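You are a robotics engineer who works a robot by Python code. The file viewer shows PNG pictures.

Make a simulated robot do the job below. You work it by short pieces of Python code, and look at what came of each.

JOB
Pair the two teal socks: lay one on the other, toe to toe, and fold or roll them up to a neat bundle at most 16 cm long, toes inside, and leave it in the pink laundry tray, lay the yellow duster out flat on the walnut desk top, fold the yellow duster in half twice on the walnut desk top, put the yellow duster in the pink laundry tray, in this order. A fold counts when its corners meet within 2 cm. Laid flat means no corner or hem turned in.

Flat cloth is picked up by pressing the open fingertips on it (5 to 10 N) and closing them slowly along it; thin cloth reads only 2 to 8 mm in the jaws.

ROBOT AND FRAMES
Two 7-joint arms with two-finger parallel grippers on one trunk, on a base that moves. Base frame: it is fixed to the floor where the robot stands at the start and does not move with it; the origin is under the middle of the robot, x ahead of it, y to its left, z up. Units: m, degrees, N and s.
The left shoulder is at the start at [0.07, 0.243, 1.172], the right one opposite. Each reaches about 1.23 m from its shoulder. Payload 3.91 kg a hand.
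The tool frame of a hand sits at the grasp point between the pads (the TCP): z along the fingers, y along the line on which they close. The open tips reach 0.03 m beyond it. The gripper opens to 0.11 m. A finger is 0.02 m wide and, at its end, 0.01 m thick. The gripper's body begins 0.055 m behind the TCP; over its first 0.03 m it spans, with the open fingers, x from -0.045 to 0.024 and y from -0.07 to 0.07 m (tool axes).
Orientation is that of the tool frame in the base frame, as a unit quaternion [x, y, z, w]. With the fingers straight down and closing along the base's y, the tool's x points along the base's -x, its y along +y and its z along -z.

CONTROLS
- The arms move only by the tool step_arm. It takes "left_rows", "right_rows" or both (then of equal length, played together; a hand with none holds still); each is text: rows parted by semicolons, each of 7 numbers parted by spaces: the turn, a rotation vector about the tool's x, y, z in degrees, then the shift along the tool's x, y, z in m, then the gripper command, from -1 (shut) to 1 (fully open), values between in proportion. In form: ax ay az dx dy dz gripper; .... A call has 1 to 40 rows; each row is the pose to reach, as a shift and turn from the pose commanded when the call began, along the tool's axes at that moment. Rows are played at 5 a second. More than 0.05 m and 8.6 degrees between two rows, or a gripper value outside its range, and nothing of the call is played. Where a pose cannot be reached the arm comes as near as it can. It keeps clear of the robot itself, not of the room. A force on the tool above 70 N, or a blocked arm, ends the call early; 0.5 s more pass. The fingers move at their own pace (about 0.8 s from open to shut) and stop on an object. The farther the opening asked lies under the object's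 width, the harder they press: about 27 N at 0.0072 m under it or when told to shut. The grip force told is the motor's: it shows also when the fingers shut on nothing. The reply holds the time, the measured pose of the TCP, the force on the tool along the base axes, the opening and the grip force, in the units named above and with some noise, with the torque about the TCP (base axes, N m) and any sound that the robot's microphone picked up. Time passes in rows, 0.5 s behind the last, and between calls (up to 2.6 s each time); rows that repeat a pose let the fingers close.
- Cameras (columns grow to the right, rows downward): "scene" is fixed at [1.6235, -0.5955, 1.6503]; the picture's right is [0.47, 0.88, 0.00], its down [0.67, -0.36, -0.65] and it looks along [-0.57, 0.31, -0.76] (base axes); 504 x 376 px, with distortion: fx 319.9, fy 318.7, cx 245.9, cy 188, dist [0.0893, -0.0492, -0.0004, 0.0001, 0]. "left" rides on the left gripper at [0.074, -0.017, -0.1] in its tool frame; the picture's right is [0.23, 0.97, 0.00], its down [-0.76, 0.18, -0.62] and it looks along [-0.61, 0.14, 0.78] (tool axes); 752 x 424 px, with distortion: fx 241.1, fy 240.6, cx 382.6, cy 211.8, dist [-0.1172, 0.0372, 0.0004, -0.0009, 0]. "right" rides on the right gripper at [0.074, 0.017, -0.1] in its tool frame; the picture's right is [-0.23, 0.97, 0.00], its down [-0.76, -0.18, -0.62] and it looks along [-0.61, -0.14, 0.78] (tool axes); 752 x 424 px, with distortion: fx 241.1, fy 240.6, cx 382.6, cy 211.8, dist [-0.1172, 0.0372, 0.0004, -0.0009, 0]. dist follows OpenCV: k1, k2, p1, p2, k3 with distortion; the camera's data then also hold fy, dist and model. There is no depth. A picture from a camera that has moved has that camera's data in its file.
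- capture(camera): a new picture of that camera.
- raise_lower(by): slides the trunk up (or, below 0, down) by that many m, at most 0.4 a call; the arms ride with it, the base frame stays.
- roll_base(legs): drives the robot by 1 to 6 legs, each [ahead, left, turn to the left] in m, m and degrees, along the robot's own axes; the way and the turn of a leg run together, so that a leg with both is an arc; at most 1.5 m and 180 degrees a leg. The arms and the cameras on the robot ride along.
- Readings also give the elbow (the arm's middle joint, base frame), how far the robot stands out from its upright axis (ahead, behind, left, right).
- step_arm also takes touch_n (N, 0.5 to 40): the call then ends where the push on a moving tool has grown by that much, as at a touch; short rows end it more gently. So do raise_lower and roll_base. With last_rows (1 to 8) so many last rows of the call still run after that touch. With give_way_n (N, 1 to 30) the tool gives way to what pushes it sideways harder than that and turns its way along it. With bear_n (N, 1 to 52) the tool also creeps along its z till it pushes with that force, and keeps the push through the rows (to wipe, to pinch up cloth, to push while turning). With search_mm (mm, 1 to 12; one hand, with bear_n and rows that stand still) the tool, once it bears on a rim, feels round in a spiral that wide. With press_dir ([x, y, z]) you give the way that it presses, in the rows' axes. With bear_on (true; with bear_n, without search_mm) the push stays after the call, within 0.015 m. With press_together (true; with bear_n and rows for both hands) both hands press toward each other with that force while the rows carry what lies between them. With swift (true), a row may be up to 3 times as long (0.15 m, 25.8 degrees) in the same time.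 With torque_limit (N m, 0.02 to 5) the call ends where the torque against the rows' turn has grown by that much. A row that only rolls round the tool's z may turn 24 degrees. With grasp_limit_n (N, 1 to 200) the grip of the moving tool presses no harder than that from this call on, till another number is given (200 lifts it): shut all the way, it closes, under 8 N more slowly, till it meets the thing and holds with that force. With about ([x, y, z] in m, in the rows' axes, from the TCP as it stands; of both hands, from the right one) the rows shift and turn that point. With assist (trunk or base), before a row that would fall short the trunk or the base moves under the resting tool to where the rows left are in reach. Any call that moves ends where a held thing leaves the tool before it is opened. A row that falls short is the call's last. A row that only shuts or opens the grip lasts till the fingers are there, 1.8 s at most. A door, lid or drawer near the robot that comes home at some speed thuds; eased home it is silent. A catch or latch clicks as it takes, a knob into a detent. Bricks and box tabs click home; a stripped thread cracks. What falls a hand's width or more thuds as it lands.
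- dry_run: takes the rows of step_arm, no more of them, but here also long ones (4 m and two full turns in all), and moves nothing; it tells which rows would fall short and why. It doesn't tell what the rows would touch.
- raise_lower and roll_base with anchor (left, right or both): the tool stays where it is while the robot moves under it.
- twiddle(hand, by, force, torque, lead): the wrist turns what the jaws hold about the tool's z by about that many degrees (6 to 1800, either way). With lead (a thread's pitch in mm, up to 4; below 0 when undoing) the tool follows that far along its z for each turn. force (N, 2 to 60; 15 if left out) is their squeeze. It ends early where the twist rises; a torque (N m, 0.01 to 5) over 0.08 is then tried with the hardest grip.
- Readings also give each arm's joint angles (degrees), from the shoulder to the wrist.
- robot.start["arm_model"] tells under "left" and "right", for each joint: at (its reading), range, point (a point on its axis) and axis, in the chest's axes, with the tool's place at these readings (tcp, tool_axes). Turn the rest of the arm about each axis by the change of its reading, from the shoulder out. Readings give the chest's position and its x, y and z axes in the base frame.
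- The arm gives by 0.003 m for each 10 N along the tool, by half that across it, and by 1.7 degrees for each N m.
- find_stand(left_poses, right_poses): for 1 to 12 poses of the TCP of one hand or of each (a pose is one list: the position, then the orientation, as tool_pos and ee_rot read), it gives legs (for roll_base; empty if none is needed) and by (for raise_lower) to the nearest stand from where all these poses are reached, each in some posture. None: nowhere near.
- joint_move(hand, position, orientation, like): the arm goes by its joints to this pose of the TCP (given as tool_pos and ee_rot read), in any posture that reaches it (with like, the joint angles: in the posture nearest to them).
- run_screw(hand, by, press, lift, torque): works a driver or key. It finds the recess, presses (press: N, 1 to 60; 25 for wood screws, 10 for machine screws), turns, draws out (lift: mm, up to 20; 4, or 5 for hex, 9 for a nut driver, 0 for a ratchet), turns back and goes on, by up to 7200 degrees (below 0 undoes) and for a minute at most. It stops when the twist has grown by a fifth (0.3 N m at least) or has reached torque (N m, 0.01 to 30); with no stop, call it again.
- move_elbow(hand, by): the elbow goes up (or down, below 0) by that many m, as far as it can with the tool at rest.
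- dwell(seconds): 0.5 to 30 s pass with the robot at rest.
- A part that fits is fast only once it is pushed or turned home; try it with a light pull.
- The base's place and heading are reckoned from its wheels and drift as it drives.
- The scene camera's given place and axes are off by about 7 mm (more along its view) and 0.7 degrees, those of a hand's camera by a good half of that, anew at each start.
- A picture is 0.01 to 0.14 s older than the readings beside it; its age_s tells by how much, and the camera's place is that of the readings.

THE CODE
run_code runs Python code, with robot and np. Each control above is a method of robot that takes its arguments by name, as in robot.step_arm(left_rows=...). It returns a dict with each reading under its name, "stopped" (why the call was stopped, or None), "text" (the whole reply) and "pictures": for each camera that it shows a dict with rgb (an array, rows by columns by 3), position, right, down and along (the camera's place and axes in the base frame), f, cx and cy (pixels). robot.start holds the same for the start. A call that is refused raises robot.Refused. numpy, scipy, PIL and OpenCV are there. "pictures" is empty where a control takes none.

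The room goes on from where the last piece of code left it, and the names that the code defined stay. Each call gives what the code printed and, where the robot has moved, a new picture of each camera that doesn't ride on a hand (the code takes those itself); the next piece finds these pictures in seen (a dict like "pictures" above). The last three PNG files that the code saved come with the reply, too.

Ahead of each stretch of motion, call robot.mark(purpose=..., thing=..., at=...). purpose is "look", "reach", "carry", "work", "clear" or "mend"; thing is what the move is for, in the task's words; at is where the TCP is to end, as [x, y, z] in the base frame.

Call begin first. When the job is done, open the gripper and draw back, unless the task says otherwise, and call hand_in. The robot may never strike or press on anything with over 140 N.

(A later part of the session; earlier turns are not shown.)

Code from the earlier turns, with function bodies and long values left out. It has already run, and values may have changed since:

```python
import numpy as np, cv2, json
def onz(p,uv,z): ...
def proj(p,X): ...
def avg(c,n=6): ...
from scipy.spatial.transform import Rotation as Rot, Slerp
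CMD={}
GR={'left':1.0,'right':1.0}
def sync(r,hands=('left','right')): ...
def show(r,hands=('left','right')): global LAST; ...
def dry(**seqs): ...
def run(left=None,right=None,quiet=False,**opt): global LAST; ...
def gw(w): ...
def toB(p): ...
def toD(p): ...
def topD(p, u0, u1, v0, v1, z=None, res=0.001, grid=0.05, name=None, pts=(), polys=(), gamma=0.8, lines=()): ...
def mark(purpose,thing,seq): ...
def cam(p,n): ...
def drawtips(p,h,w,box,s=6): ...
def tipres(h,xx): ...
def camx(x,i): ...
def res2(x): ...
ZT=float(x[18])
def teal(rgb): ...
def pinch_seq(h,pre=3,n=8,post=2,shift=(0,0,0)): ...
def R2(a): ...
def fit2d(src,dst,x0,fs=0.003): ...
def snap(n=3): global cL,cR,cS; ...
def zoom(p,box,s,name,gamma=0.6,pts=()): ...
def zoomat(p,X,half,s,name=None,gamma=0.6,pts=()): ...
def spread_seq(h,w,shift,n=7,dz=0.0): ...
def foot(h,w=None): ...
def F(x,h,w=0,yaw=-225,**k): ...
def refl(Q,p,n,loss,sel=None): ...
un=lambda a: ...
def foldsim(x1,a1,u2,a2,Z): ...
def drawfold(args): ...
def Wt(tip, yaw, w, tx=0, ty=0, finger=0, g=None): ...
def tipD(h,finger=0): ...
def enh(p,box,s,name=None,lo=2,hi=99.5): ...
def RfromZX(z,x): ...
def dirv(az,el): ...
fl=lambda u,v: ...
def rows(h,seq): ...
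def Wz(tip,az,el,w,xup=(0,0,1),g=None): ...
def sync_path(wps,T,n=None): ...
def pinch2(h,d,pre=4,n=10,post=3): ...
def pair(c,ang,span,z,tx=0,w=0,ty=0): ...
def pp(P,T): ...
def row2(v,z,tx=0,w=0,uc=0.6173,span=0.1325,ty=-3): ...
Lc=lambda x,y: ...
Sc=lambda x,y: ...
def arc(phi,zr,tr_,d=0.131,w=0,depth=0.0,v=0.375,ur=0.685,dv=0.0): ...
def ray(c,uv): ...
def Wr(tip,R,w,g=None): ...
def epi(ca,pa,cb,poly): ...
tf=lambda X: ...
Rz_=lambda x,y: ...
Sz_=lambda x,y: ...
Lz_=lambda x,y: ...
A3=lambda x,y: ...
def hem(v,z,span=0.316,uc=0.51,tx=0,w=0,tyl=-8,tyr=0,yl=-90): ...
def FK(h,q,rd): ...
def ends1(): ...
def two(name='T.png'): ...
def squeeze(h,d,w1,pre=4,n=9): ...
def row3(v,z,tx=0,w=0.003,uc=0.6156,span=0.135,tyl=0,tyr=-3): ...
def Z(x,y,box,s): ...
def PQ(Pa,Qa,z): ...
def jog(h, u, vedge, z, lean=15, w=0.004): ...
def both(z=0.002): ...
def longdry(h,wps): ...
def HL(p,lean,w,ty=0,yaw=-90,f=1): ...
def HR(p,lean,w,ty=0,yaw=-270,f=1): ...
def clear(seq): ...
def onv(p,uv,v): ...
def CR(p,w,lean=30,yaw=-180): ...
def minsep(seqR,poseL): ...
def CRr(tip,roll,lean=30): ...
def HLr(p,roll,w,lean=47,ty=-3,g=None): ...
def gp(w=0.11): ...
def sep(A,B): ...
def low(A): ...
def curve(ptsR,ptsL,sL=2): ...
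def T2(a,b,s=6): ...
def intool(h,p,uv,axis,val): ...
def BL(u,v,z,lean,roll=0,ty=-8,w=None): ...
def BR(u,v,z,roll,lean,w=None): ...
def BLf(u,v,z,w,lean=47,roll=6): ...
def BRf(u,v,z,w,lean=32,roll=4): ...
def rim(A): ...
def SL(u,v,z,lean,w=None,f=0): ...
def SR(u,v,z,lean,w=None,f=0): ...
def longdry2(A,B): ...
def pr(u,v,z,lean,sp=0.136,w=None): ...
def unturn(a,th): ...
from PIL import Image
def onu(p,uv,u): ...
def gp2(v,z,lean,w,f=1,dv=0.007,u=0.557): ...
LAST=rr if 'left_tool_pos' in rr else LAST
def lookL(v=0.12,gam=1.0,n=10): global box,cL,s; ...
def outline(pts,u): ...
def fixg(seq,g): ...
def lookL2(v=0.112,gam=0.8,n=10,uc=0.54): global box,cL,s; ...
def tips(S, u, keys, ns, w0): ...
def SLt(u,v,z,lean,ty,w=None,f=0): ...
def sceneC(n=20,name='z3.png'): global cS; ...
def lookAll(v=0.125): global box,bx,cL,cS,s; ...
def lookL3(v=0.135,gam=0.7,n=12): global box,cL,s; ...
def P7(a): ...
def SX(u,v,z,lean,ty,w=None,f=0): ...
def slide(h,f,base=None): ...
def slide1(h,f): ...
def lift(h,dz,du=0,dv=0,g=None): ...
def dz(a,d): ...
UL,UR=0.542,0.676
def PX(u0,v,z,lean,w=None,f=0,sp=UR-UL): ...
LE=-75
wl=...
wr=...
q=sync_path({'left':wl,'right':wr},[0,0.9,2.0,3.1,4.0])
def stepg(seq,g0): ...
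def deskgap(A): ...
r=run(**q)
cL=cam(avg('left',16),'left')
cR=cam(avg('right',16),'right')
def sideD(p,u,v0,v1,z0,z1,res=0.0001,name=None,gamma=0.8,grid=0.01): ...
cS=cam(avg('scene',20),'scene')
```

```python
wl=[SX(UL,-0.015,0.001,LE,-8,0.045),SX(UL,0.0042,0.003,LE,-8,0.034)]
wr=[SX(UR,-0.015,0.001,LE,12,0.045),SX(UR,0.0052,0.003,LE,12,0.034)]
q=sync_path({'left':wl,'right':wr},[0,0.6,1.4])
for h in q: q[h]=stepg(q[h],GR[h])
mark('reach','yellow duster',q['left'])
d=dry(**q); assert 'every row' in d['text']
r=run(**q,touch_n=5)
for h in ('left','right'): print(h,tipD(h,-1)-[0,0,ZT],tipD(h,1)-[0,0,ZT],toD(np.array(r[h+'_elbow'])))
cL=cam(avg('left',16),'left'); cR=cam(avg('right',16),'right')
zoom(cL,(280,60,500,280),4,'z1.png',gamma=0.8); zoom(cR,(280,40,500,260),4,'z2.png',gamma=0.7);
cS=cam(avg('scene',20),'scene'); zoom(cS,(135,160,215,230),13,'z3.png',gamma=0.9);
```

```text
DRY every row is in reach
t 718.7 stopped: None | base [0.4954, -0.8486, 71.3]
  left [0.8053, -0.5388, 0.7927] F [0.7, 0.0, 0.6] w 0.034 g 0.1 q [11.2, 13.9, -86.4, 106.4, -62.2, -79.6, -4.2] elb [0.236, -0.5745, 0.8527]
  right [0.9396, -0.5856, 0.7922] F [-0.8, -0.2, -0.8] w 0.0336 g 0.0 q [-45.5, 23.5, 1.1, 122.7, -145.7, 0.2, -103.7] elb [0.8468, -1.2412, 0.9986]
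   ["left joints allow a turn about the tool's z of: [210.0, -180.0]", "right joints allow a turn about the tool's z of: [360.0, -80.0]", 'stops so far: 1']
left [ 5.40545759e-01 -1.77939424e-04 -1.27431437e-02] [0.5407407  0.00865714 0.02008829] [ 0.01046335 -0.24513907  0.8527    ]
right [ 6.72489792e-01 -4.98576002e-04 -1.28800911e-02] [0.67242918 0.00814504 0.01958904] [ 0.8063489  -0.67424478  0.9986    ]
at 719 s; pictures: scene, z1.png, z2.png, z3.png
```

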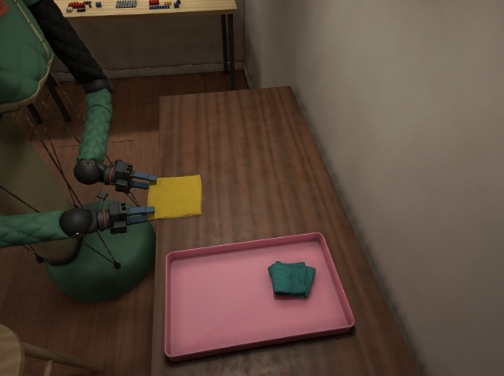

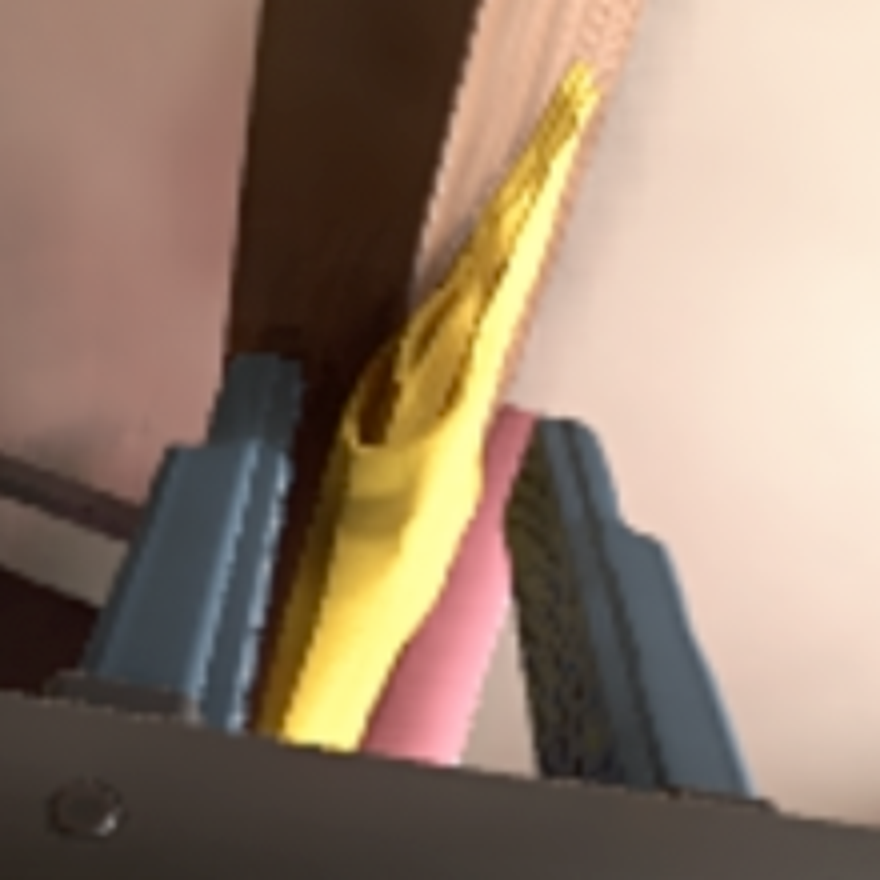

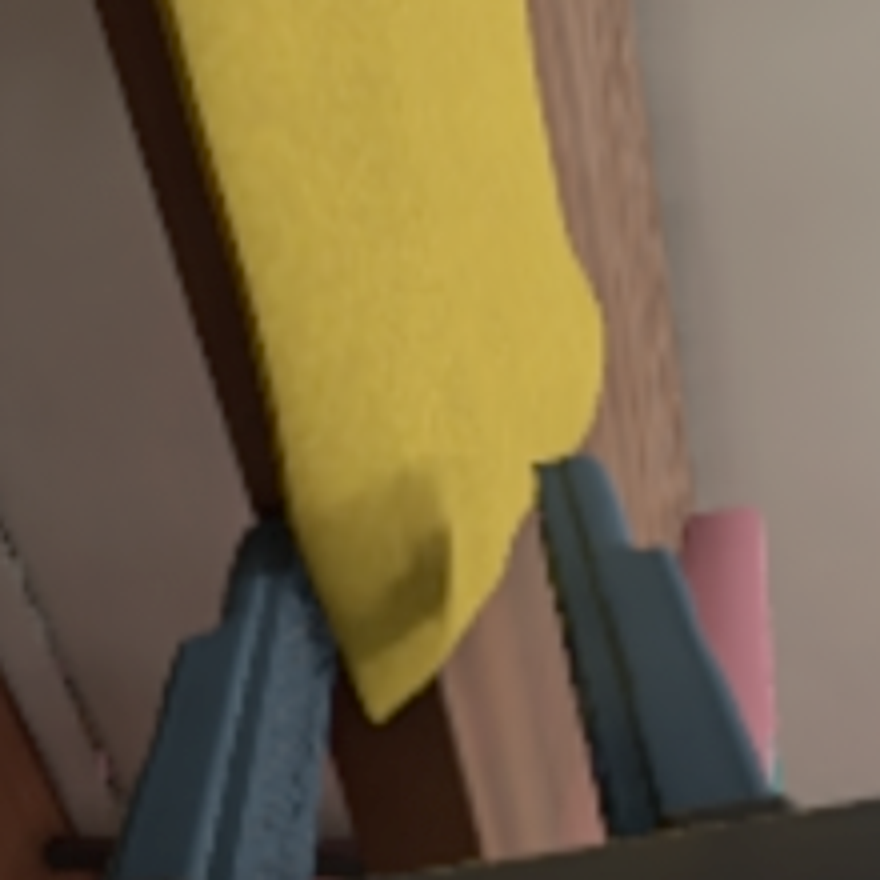

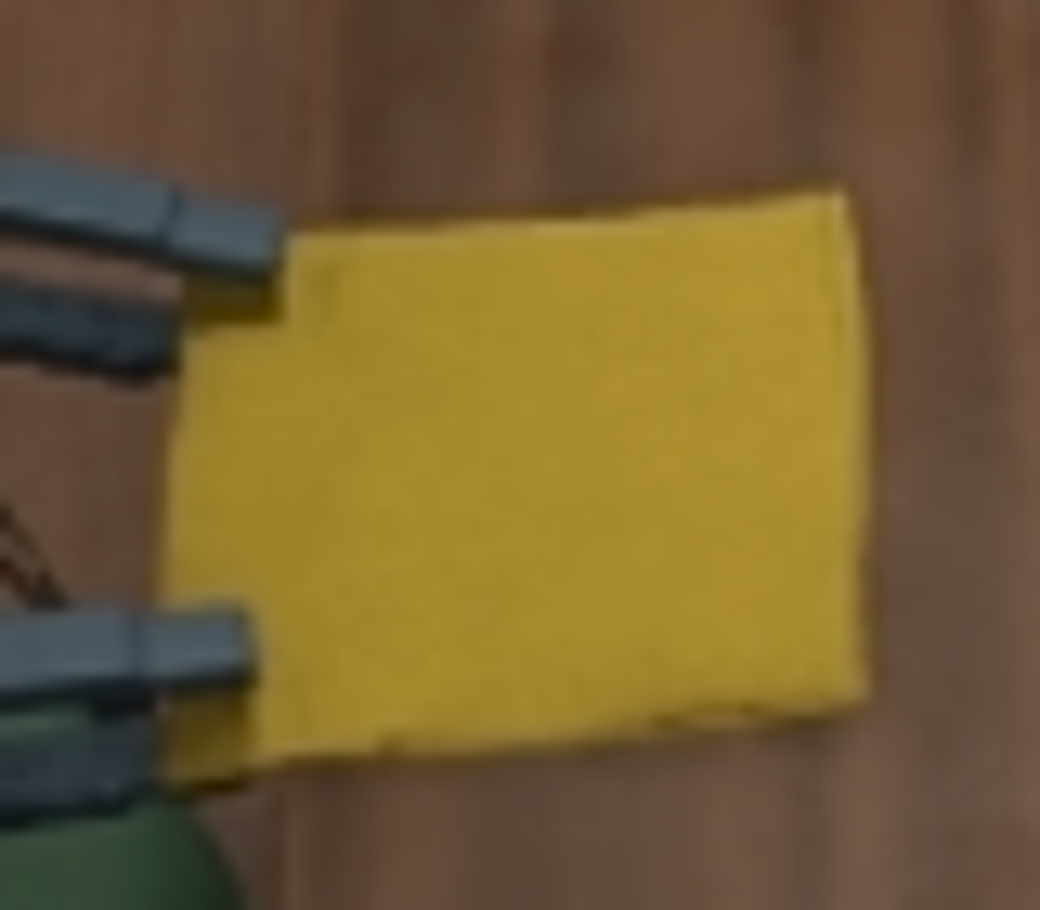

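```python
q={h:[(CMD[h][0],CMD[h][1],g) for g in [gw(w) for w in (0.029,0.024,0.0195,0.015,0.011)]+[-1.0]*2] for h in ('left','right')}
mark('reach','yellow duster',q['left'])
r=run(**q)
for h in ('left','right'): print(h,tipD(h,-1)-[0,0,ZT],tipD(h,1)-[0,0,ZT],toD(np.array(r[h+'_elbow'])))
cL=cam(avg('left',16),'left'); cR=cam(avg('right',16),'right')
zoom(cL,(280,60,500,280),4,'z1.png',gamma=0.8); zoom(cR,(280,40,500,260),4,'z2.png',gamma=0.7);
cS=cam(avg('scene',20),'scene'); zoom(cS,(135,160,215,230),13,'z3.png',gamma=0.9);
```

```text
t 721.9 stopped: None | base [0.4954, -0.8486, 71.3]
  left [0.8055, -0.539, 0.7929] F [0.4, -0.2, 2.1] w 0.0053 g 27.2 q [11.6, 13.9, -86.9, 106.4, -62.2, -80.0, -4.1] elb [0.2381, -0.5674, 0.8546]
  right [0.9391, -0.5851, 0.792] F [0.8, -0.6, 0.4] w 0.0047 g 26.8 q [-45.5, 23.4, 1.1, 122.7, -145.6, 0.3, -103.7] elb [0.8519, -1.2388, 1.0005]
   ["left joints allow a turn about the tool's z of: [210.0, -180.0]", "right joints allow a turn about the tool's z of: [360.0, -80.0]", 'stops so far: 1']
left [0.54089353 0.0034445  0.00136367] [0.54094851 0.00480924 0.00648465] [ 0.01011494 -0.23774322  0.8546    ]
right [0.67184278 0.00352774 0.00087658] [0.67185421 0.00474188 0.00541704] [ 0.81037773 -0.67030288  1.0005    ]
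at 722 s; pictures: scene, z1.png, z2.png, z3.png
```

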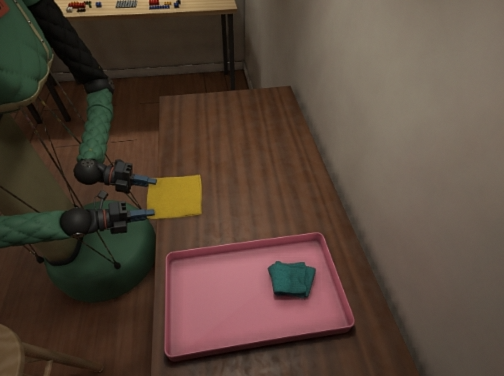

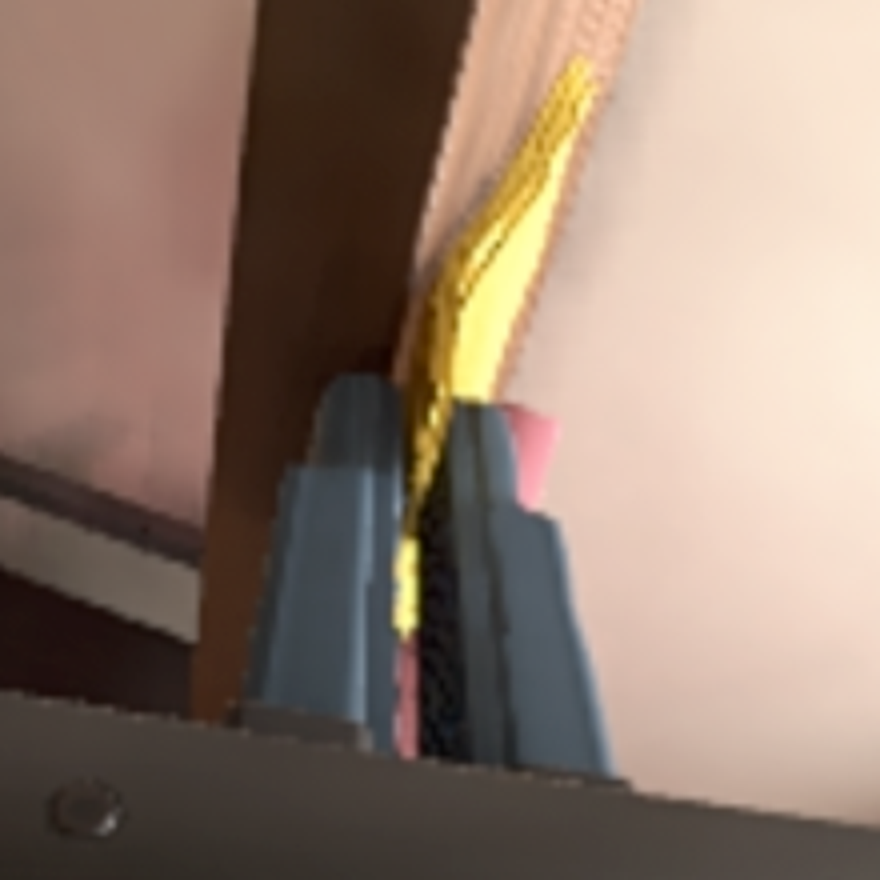

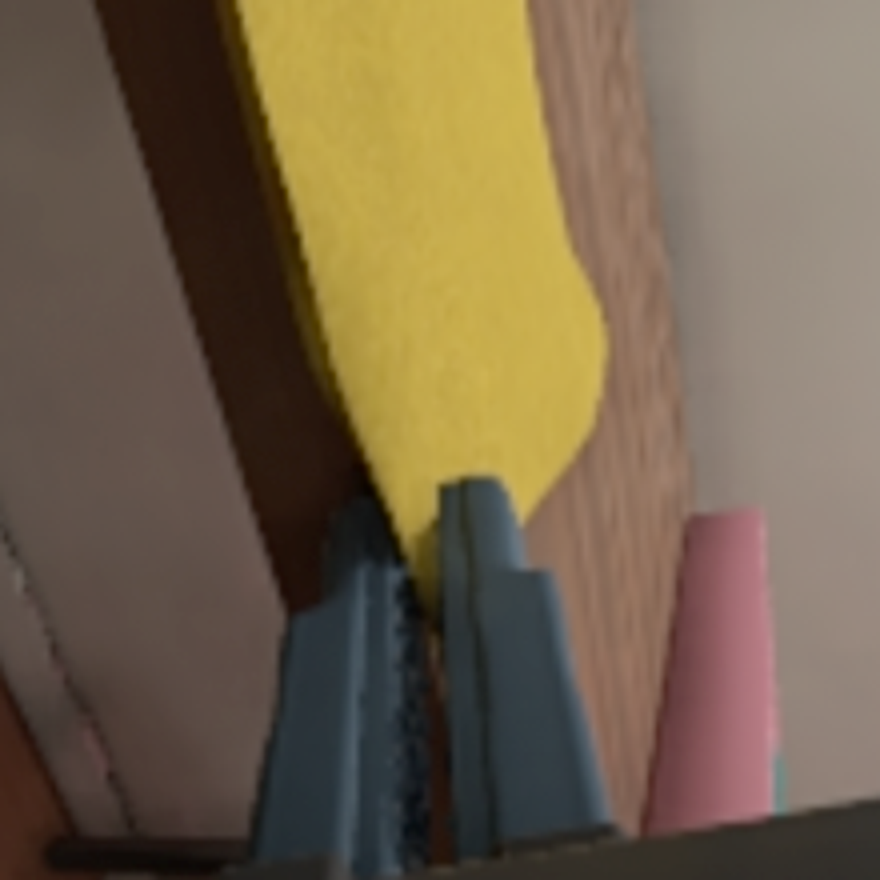

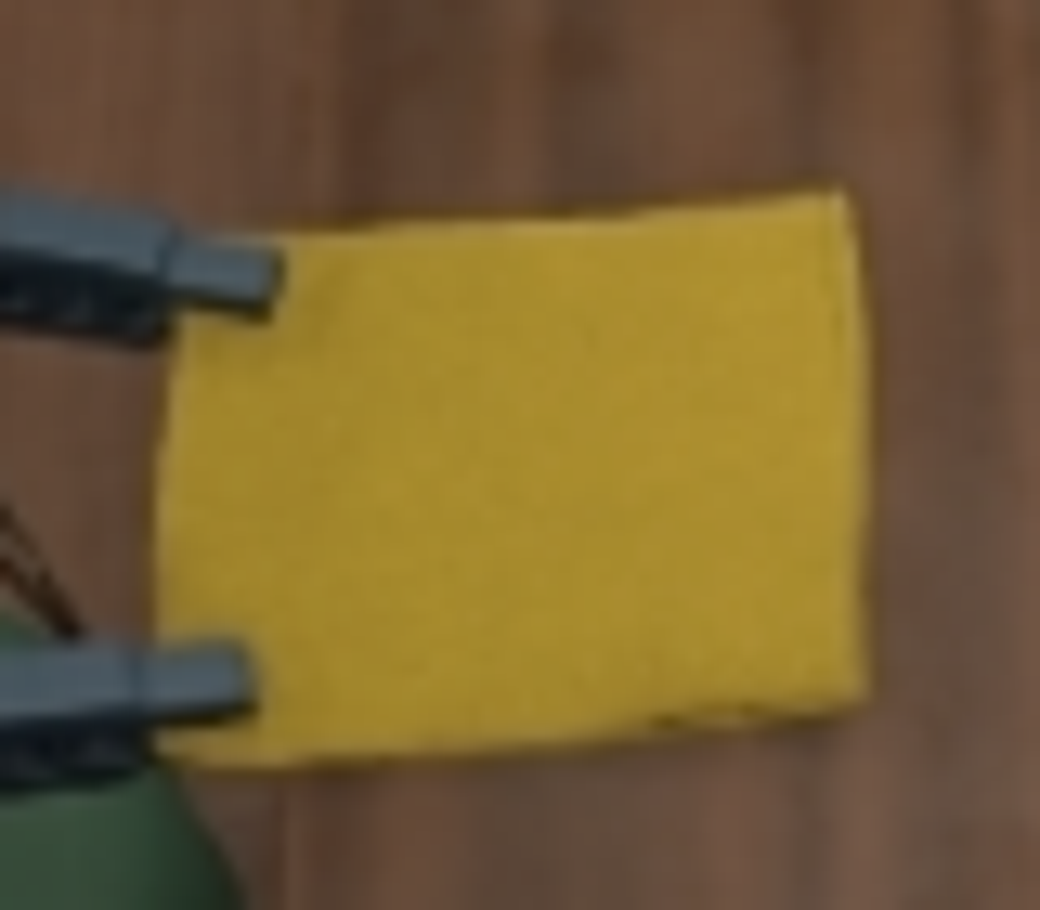

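```python
sync(LAST)
UL2,SP=0.5412,0.1305
def PX2(u0,v,z,lean,sp=None,w=None,f=0):
    sp=SP if sp is None else sp
    return SX(u0,v,z,lean,-8,w,f),SX(u0+sp,v,z,lean,12,w,f)
W=[PX2(UL2,0.008,0.028,-72),PX2(UL2,0.026,0.068,-63),PX2(UL2,0.058,0.115,-51),PX2(UL2,0.10,0.165,-38),PX2(UL2,0.135,0.21,-27),PX2(UL2,0.16,0.255,-20)]
q=sync_path({'left':[a for a,b in W],'right':[b for a,b in W]},[0,0.8,1.6,2.4,3.2,4.0,4.8])
d=dry(**q); print(len(q['left']), sep(q['left'],q['right']).min())
assert 'every row' in d['text']
QP=q
q1={h:QP[h][:11] for h in QP}
mark('carry','yellow duster',QP['left'])
r=run(**q1)
for h in ('left','right'): print(h,tipD(h)-[0,0,ZT],toD(np.array(r[h+'_elbow'])))
```

```text
DRY every row is in reach
26 0.035
t 724.5 stopped: None | base [0.4953, -0.8487, 71.3]
  left [0.8187, -0.5008, 0.8887] F [1.6, 0.3, -1.1] w 0.005 g 27.2 q [13.0, 11.3, -77.1, 118.9, -37.6, -87.0, -20.5] elb [0.2684, -0.5602, 0.8514]
  right [0.9567, -0.547, 0.8888] F [-2.2, 0.1, 0.1] w 0.0046 g 27.1 q [-38.1, 14.2, 12.0, 136.8, -147.1, 43.2, -99.1] elb [0.7881, -1.1844, 0.9432]
   ["left joints allow a turn about the tool's z of: [240.0, -100.0]", "right joints allow a turn about the tool's z of: [50.0, -100.0]", 'stops so far: 1']
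left [0.54082378 0.04077662 0.09125213] [ 0.03636932 -0.22099098  0.8514    ]
right [0.67587517 0.04216599 0.091572  ] [ 0.73225    -0.63987499  0.9432    ]
at 725 s; pictures: scene
```

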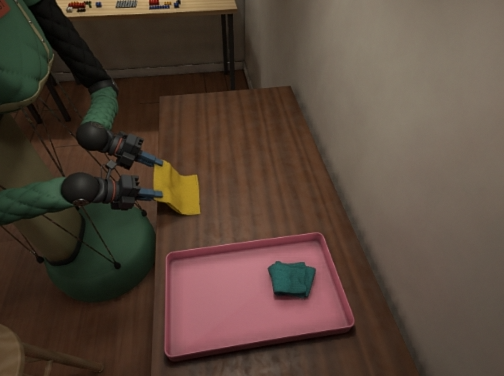

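```python
off=toB([-0.0048,0,0])-toB([0,0,0])
B=[(a[0]+off*min(1,(k+1)/2),a[1],a[2]) for k,a in enumerate(QP['right'][11:])]
QP['right']=QP['right'][:11]+B
q2={h:QP[h][11:19] for h in QP}
r=run(**q2)
for h in ('left','right'): print(h,tipD(h)-[0,0,ZT],toD(np.array(r[h+'_elbow'])))
cL=cam(avg('left',4),'left'); cR=cam(avg('right',4),'right')
zoom(cL,(150,0,650,424),2,'z1.png',gamma=0.8); zoom(cR,(150,0,650,424),2,'z2.png',gamma=0.7);
print([ (j['range']) for j in robot.start['arm_model']['left']['joints']] if 'joints' in robot.start['arm_model']['left'] else robot.start['arm_model']['left'])
```

```text
t 727.5 stopped: None | base [0.4954, -0.8486, 71.3]
  left [0.8472, -0.4165, 0.9936] F [0.2, -0.4, -0.2] w 0.005 g 26.7 q [19.3, 1.5, -58.6, 121.5, -6.4, -105.6, -34.9] elb [0.3704, -0.5205, 0.8735]
  right [0.9793, -0.4622, 0.9948] F [-1.0, -0.8, -0.4] w 0.0046 g 27.4 q [-11.5, 21.9, 8.9, 140.0, -146.8, 93.1, -77.7] elb [0.9279, -0.9883, 0.878]
   ["left joints allow a turn about the tool's z of: [240.0, -30.0]", "right joints allow a turn about the tool's z of: [80.0, -140.0]", 'stops so far: 1']
left [0.54022351 0.12081741 0.1873028 ] [ 0.11967198 -0.14999269  0.8735    ]
right [0.6695222  0.12078739 0.18871383] [ 0.79988811 -0.40873794  0.878     ]
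{'at': [-10.94, 14.56, -20.77, 129.91, 10.28, -113.72, 27.68], 'range': [[-66.0, 170.0], [-23.0, 147.0], [-147.0, 147.0], [2.0, 144.0], [-164.0, 164.0], [-115.0, 115.0], [-172.0, 172.0]], 'point': [[0.0636, 0.1593, 0.0006], [0.0636, 0.246, 0.0003], [0.0346, 0.2863, -0.1541], [0.0006, 0.3676, -0.5241], [0.1459, 0.2988, -0.4916], [0.4197, 0.1551, -0.3517], [0.4203, 0.1549, -0.4067]], 'axis': [[0.0, -1.0, 0.003], [0.9829, -0.0006, -0.1844], [0.1785, -0.2485, 0.952], [-0.392, -0.9055, -0.1629], [-0.8068, 0.4234, -0.4122], [-0.4646, -0.8855, -0.0002], [-0.0098, 0.0049, 0.9999]], 'slides': [False, False, False, False, False, False, False], 'tcp': [0.4216, 0.1542, -0.5416], 'tool_axes': [[-1.0, 0.0, -0.0098], [0.0, 1.0, -0.0049], [0.0098, -0.0049, -0.9999]]}
at 728 s; pictures: scene, z1.png, z2.png
```

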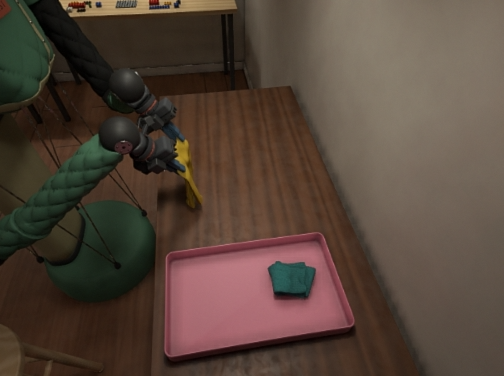

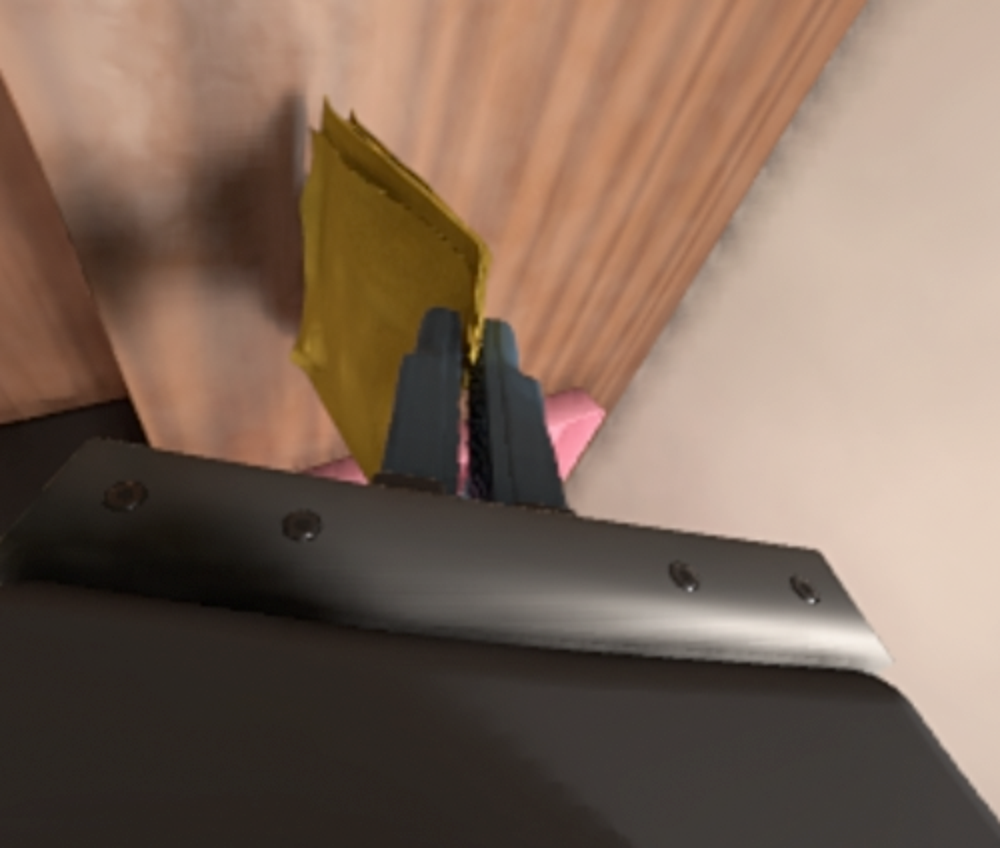

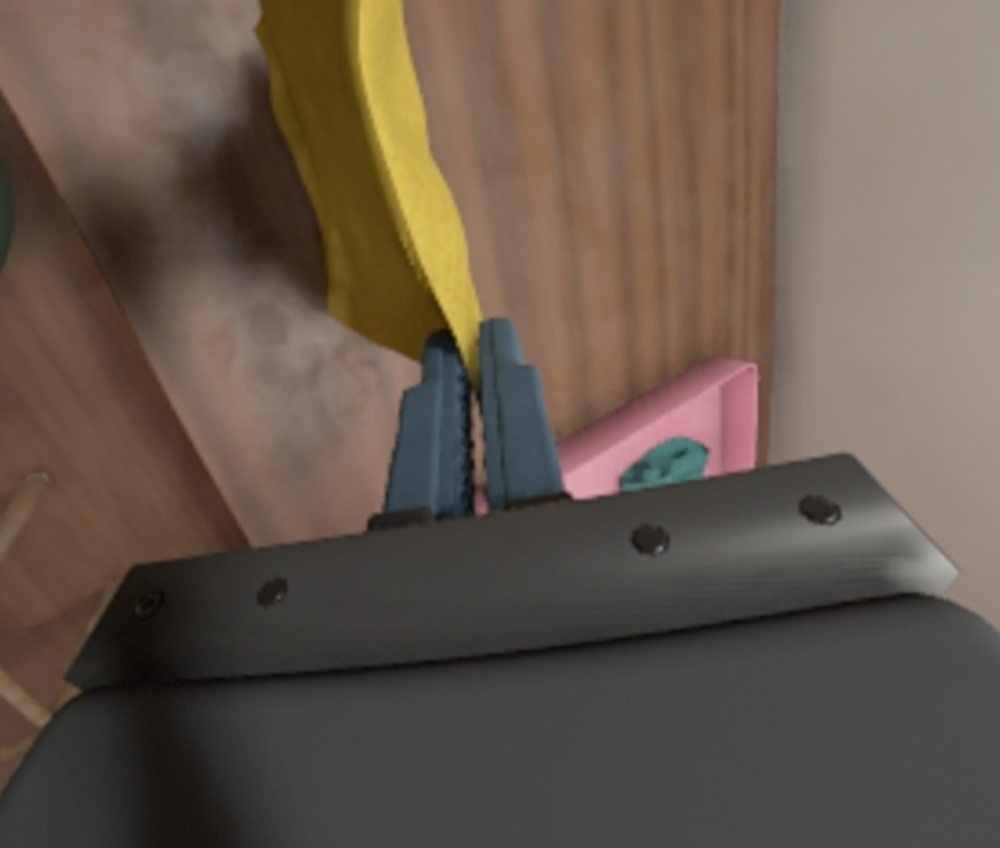

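```python
def tray_W(u0=0.897):
    return [PX2(u0,0.27,0.255,-20),PX2(u0,0.295,0.18,-18),PX2(u0,0.26,0.135,-20),PX2(u0,0.19,0.07,-25),PX2(u0,0.145,0.03,-28),PX2(u0,0.10,0.06,-25),PX2(u0,0.10,0.16,-20)]
for th in (0,10,15,22,30):
    W=[PX2(0.58,0.17,0.255,-22)]
    A=[W[0][0]]+[unturn(a,th) for a,b in tray_W()]; B=[W[0][1]]+[unturn(b,th) for a,b in tray_W()]
    print(th,end=' '); longdry2(A,B)
cS=cam(avg('scene',20),'scene'); zoom(cS,(150,110,230,220),9,'z3.png',gamma=0.9);
```

```text
0 left hand would fall short: row 2, 3, 4, 5, 6, 7, 8 (row 2: joint 2 at its end (1 is at the shoulder); short by 0.02 m and 0.0 degrees; no clear posture reaches the last pose from here; it does with the base -0.071 m ahead and -0.071 to the left; it does with the tool turned by [-26.0, -11.0, -10.0] degrees about the base axes; with assist the robot looks for a place from which the rows are in reach)
10 every row is in reach
15 every row is in reach
22 every row is in reach
30 every row is in reach
at 728 s; pictures: scene, z3.png
```

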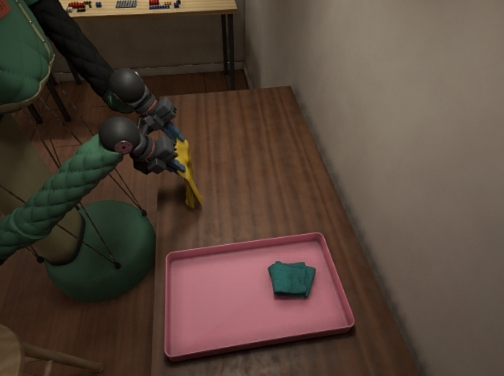

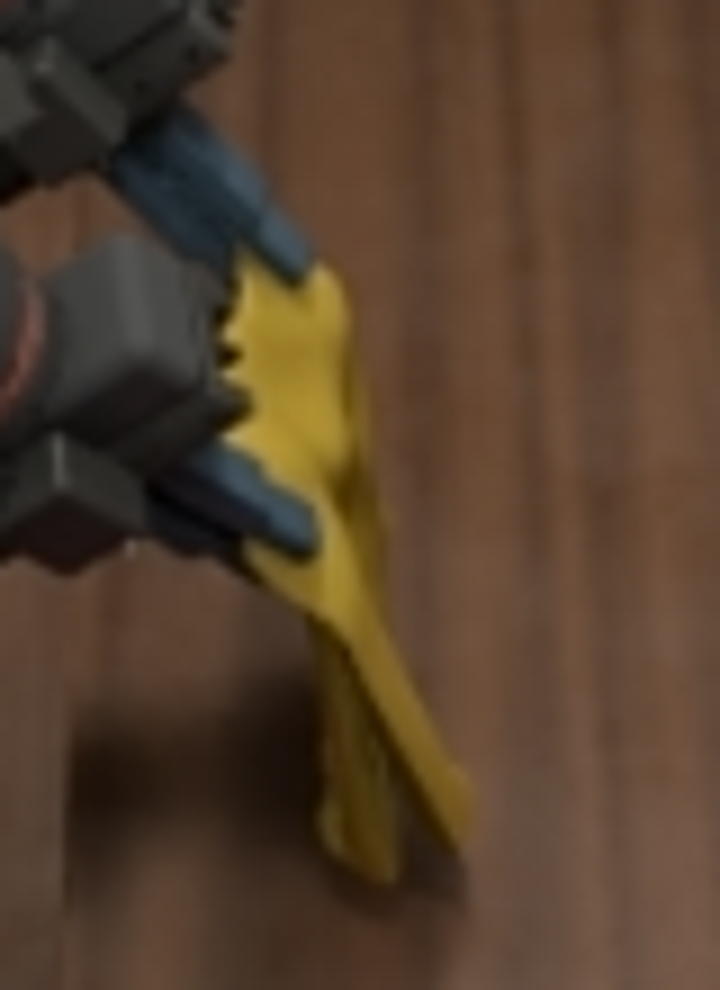

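```python
offR=toB([-0.0048,0,0])-toB([0,0,0])
# CMD['right'] carries the bookkeeping offset; keep the two hands' relative pose as it is now
SP=0.1305-0.0048
print(toD(CMD['left'][0]+CMD['left'][1].apply([0,0,0.03])),toD(CMD['right'][0]+CMD['right'][1].apply([0,0,0.03])))
W=[PX2(0.56,0.17,0.228,-25),PX2(0.61,0.25,0.255,-22)]
q=sync_path({'left':[a for a,b in W],'right':[b for a,b in W]},[0,0.9,2.2])
d=dry(**q); assert 'every row' in d['text']
robot.mark(purpose='carry',thing='yellow duster',at=[round(float(x),4) for x in PX2(0.90,0.275,0.235,-22)[0][0]])
r=run(**q)
for h in ('left','right'): print(h,tipD(h)-[0,0,ZT],toD(np.array(r[h+'_elbow'])))
before={h:(CMD[h][0].copy(),CMD[h][1]) for h in CMD}; meas={h:np.array(r[h+'_tool_pos']) for h in CMD}
```

```text
[0.5412     0.11867921 0.96899474] [0.6669     0.11867694 0.96899375]
DRY every row is in reach
t 731.8 stopped: None | base [0.4954, -0.8486, 71.3]
  left [0.9557, -0.3119, 1.0632] F [0.3, -0.4, 0.7] w 0.005 g 27.5 q [31.6, -11.1, -47.0, 103.4, 5.7, -111.2, -39.6] elb [0.5128, -0.466, 0.9404]
  right [1.09, -0.3595, 1.0628] F [-0.3, 0.4, -0.5] w 0.0046 g 26.8 q [10.6, 41.1, -0.1, 123.6, -127.7, 99.1, -65.6] elb [1.1219, -0.8697, 0.9808]
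   ["left joints allow a turn about the tool's z of: [190.0, 0.0]", "right joints allow a turn about the tool's z of: [250.0, -120.0]", 'stops so far: 1']
left [0.60837938 0.25030826 0.25436724] [ 0.2362726  -0.05174654  0.9404    ]
right [0.74027216 0.24940821 0.25429793] [ 0.94417342 -0.23300033  0.9808    ]
at 732 s; pictures: scene
```

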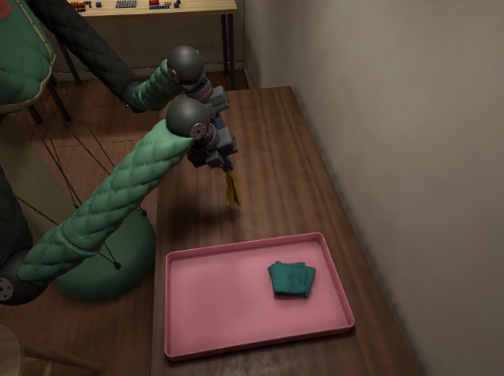

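```python
cL=cam(avg('left',6),'left'); cR=cam(avg('right',6),'right')
zoom(cL,(0,0,752,424),2,'z1.png',gamma=0.7); zoom(cR,(0,0,752,424),2,'z2.png',gamma=0.6);
cS=cam(avg('scene',10),'scene')
for px in [(20,335),(24,350),(24,372),(103,368)]:
    print(px,[np.round(onz(cS,np.array([px],float),z)[0],2).tolist() for z in (0,0.45,0.65)])
```

```text
(20, 335) [[0.71, -0.76, 0.0], [0.87, -0.5, 0.45], [0.95, -0.38, 0.65]]
(24, 350) [[0.78, -0.72, 0.0], [0.93, -0.47, 0.45], [0.99, -0.36, 0.65]]
(24, 372) [[0.87, -0.7, 0.0], [0.99, -0.45, 0.45], [1.05, -0.34, 0.65]]
(103, 368) [[0.91, -0.36, 0.0], [1.02, -0.21, 0.45], [1.07, -0.14, 0.65]]
at 733 s; pictures: z1.png, z2.png
```

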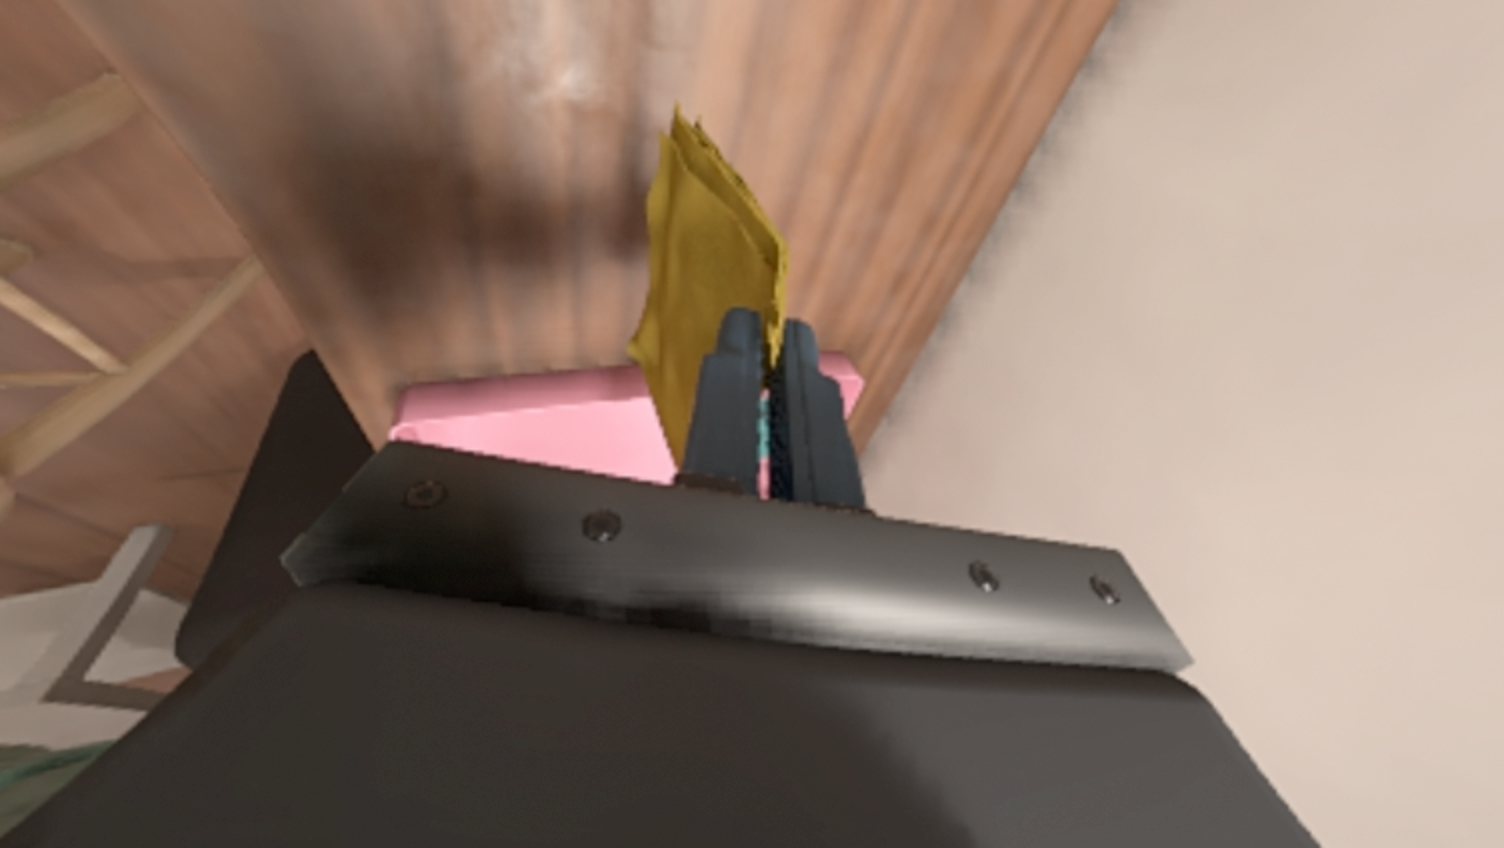

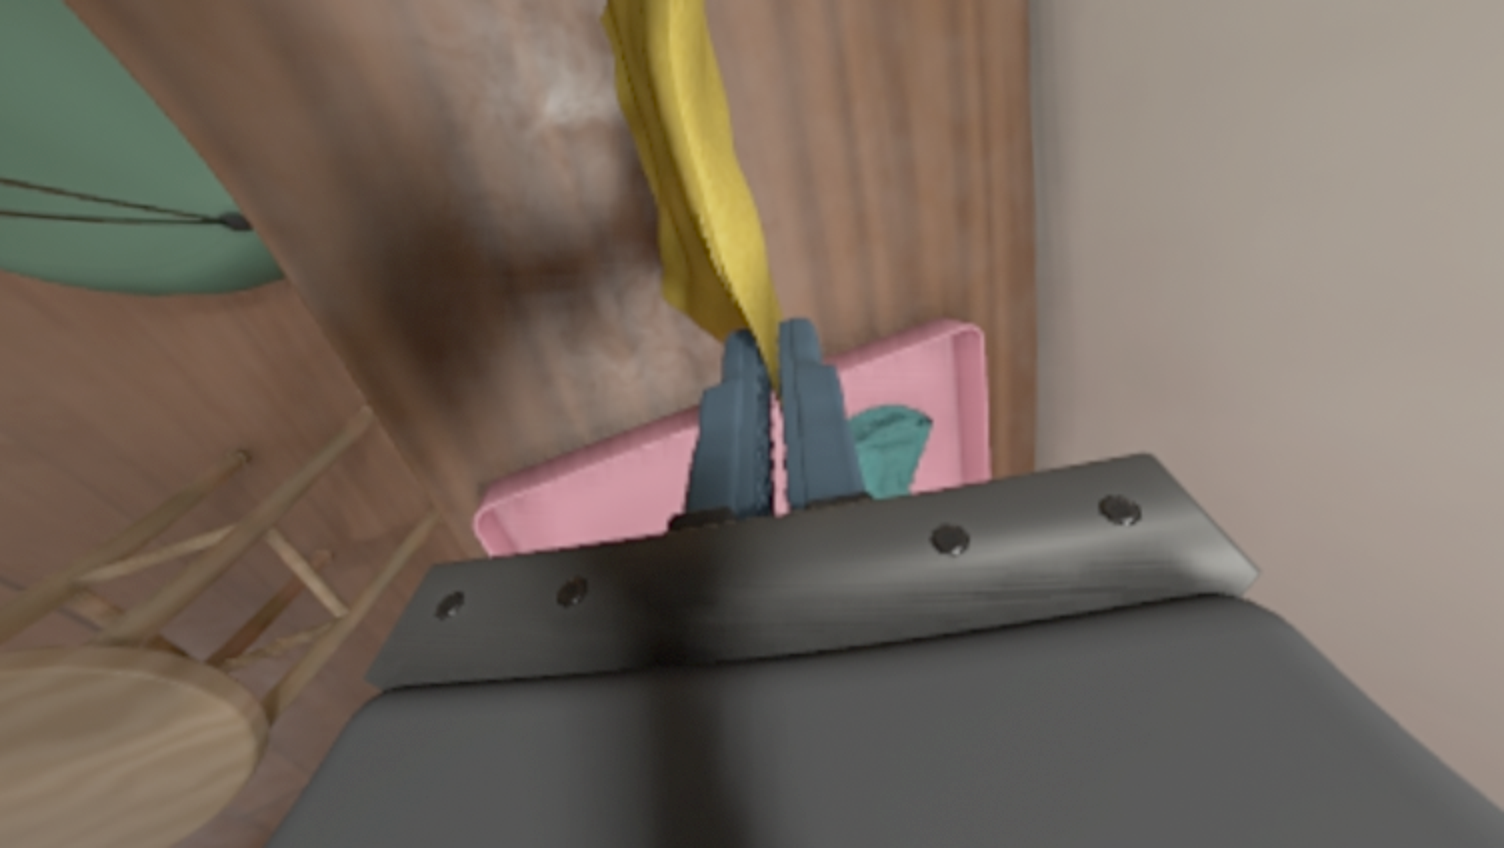

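```python
b0=np.array(LAST['robot x, y, heading'],float)
r=robot.roll_base(legs=[[0,0,-18]]); show(r)
b1=np.array(r['robot x, y, heading'],float)
Q=Rot.from_euler('z',b1[2]-b0[2],degrees=True)
for h in CMD:
    p,R=before[h]; CMD[h]=(np.array([b1[0],b1[1],0])+Q.apply(p-np.array([b0[0],b0[1],0])),Q*R)
    print(h,'cmd-meas',np.round(CMD[h][0]-np.array(r[h+'_tool_pos']),4),'before',np.round(before[h][0]-meas[h],4),tipD(h)-[0,0,ZT],toD(np.array(r[h+'_elbow'])))
cL=cam(avg('left',3),'left'); cR=cam(avg('right',3),'right'); cS=cam(avg('scene',6),'scene')
topD(cR,0.75,1.15,-0.02,0.56,z=ZT+0.05,res=0.0006,grid=0.05,name='t1.png',gamma=0.8);
topD(cL,0.75,1.15,-0.02,0.56,z=ZT+0.05,res=0.0006,grid=0.05,name='t2.png',gamma=0.8);
topD(cS,0.75,1.15,-0.02,0.56,z=ZT+0.05,res=0.0006,grid=0.05,name='t3.png',gamma=0.8);
```

```text
t 735.5 stopped: None | base [0.497, -0.8451, 52.6]
  left [1.1021, -0.4853, 1.062] F [0.6, 0.9, 0.5] w 0.005 g 27.0 q [33.4, -9.5, -48.6, 103.4, 8.5, -111.0, -36.9] elb [0.6294, -0.4703, 0.9449]
  right [1.2148, -0.5706, 1.0635] F [0.1, -0.5, 0.3] w 0.0046 g 26.9 q [10.7, 41.1, -0.3, 123.6, -127.7, 99.3, -65.5] elb [1.082, -1.0645, 0.9817]
   ['stops so far: 1']
left cmd-meas [ 0.0042 -0.0005  0.0018] before [ 0.0016 -0.001   0.0006] [0.80691501 0.13258025 0.2531535 ] [ 0.34781658 -0.0175122   0.9449    ]
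right cmd-meas [-0.001   0.0014 -0.    ] before [-0.0041  0.002   0.0007] [0.93137316 0.09232722 0.25495411] [ 0.97046646 -0.43009859  0.9817    ]
at 736 s; pictures: scene, t1.png, t2.png, t3.png
```

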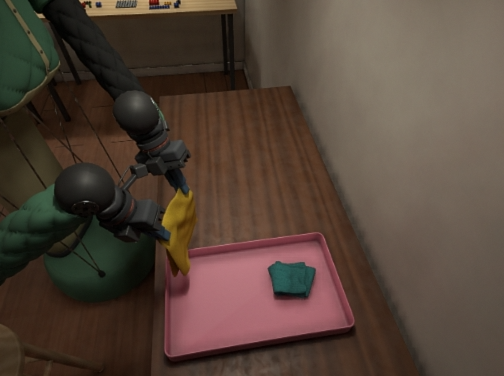

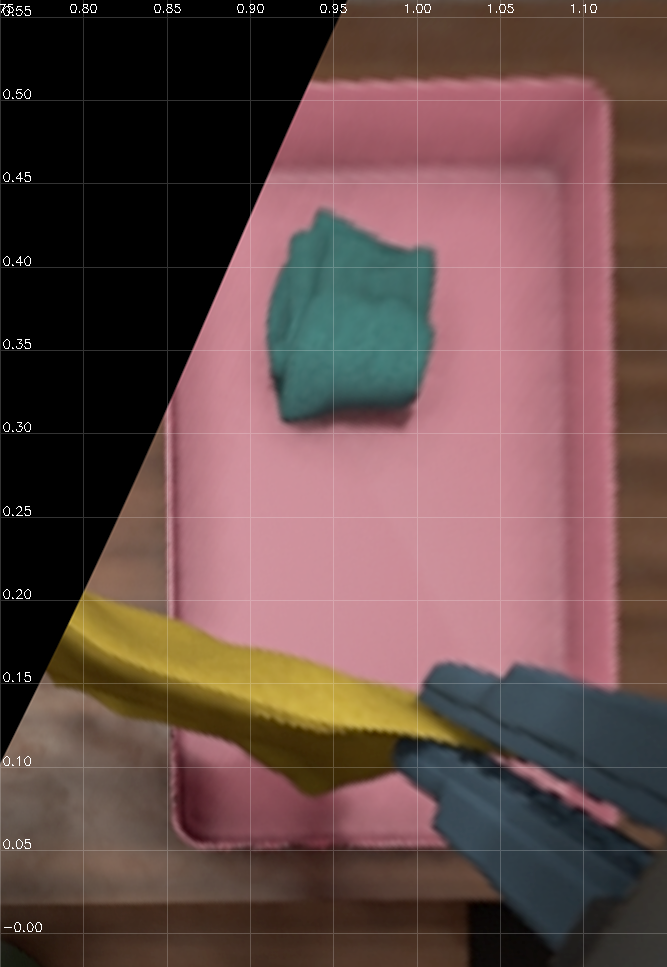

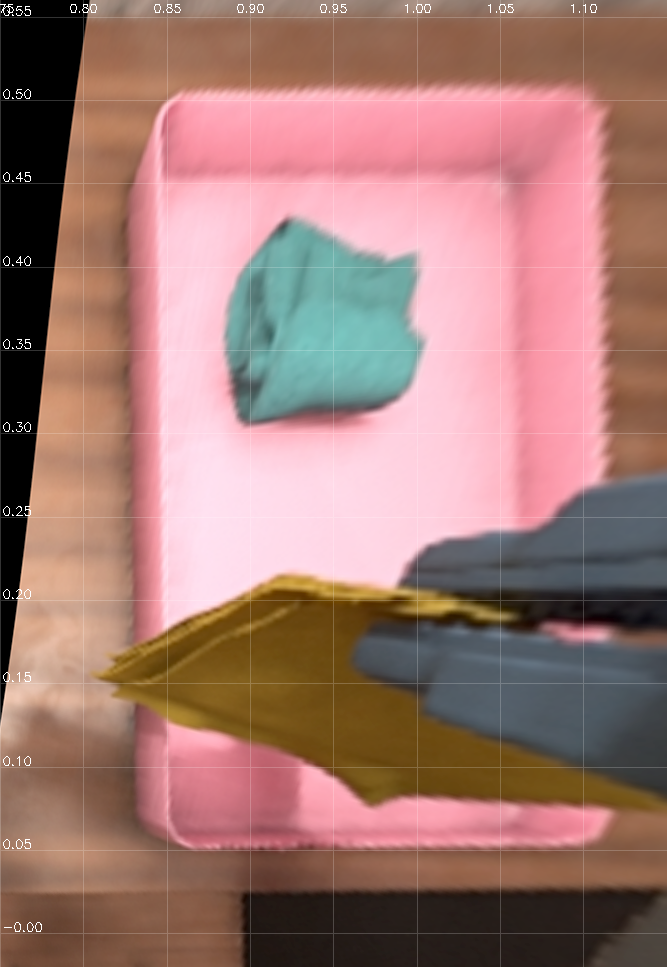

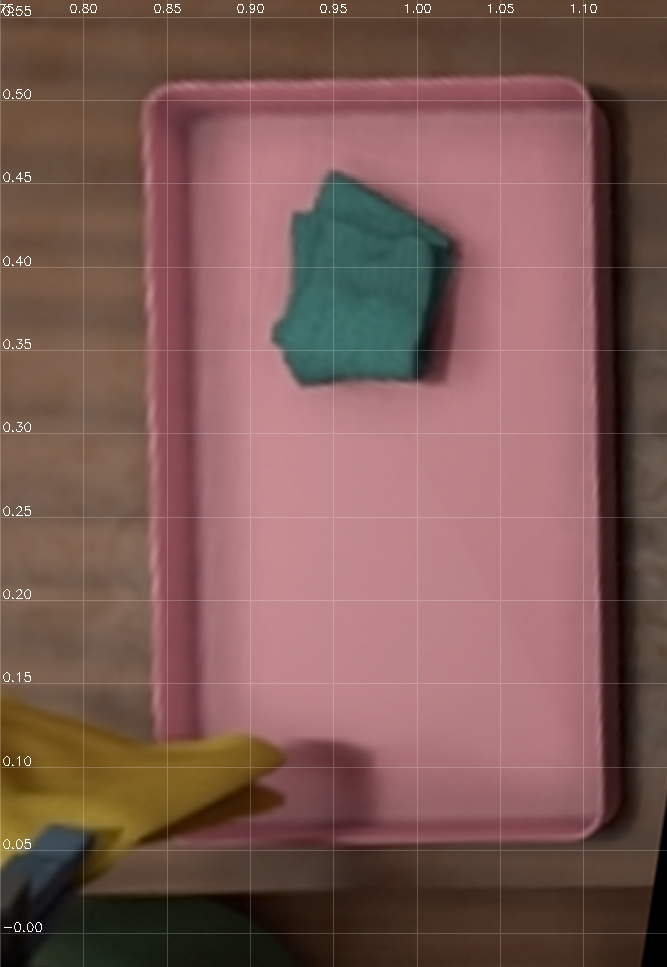

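```python
U0=0.920
def yawed(pairs,deg):
    a,b=pairs; c=(a[0]+b[0])/2; Q=Rot.from_euler('z',deg,degrees=True)
    return tuple((c+Q.apply(x[0]-c),Q*x[1],x[2]) for x in (a,b))
W=[yawed(PX2(0.865,0.165,0.252,-22),-10),yawed(PX2(0.910,0.235,0.238,-22),-2.5),PX2(U0,0.268,0.195,-22)]
q=sync_path({'left':[a for a,b in W],'right':[b for a,b in W]},[0,1.1,2.1,3.1])
tp=lambda a: toD(a[0]+a[1].apply([0,0,0.03]))
print([round(float(np.linalg.norm(tp(a)-tp(b))),4) for a,b in zip(q['left'],q['right'])])
d=dry(**q); assert 'every row' in d['text']
mark('carry','yellow duster',q['left'])
r=run(**q)
for h in ('left','right'): print(h,tipD(h)-[0,0,ZT],toD(np.array(r[h+'_elbow'])))
```

```text
[0.1257, 0.1257, 0.1258, 0.1258, 0.1258, 0.1258, 0.1257, 0.1256, 0.1256, 0.1256, 0.1257, 0.1257, 0.1257, 0.1257, 0.1257, 0.1257, 0.1257, 0.1257]
DRY every row is in reach
t 740.3 stopped: None | base [0.497, -0.8451, 52.6]
  left [1.2545, -0.3983, 1.0023] F [1.1, 0.0, -0.3] w 0.005 g 27.2 q [47.2, -14.3, -51.4, 71.7, 10.7, -96.0, -19.0] elb [0.7139, -0.4295, 1.0422]
  right [1.3857, -0.445, 1.0044] F [0.2, -0.2, -0.3] w 0.0046 g 26.8 q [31.3, 38.0, -12.8, 88.7, -123.0, 91.6, -97.9] elb [1.1464, -0.9364, 1.0257]
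   ["left joints allow a turn about the tool's z of: [180.0, -20.0]", "right joints allow a turn about the tool's z of: [300.0, -80.0]", 'stops so far: 1']
left [0.91890276 0.26684382 0.19345713] [0.41422876 0.04877742 1.0422    ]
right [1.04778089 0.26561995 0.19580827] [ 0.98922108 -0.28795348  1.0257    ]
at 740 s; pictures: scene
```

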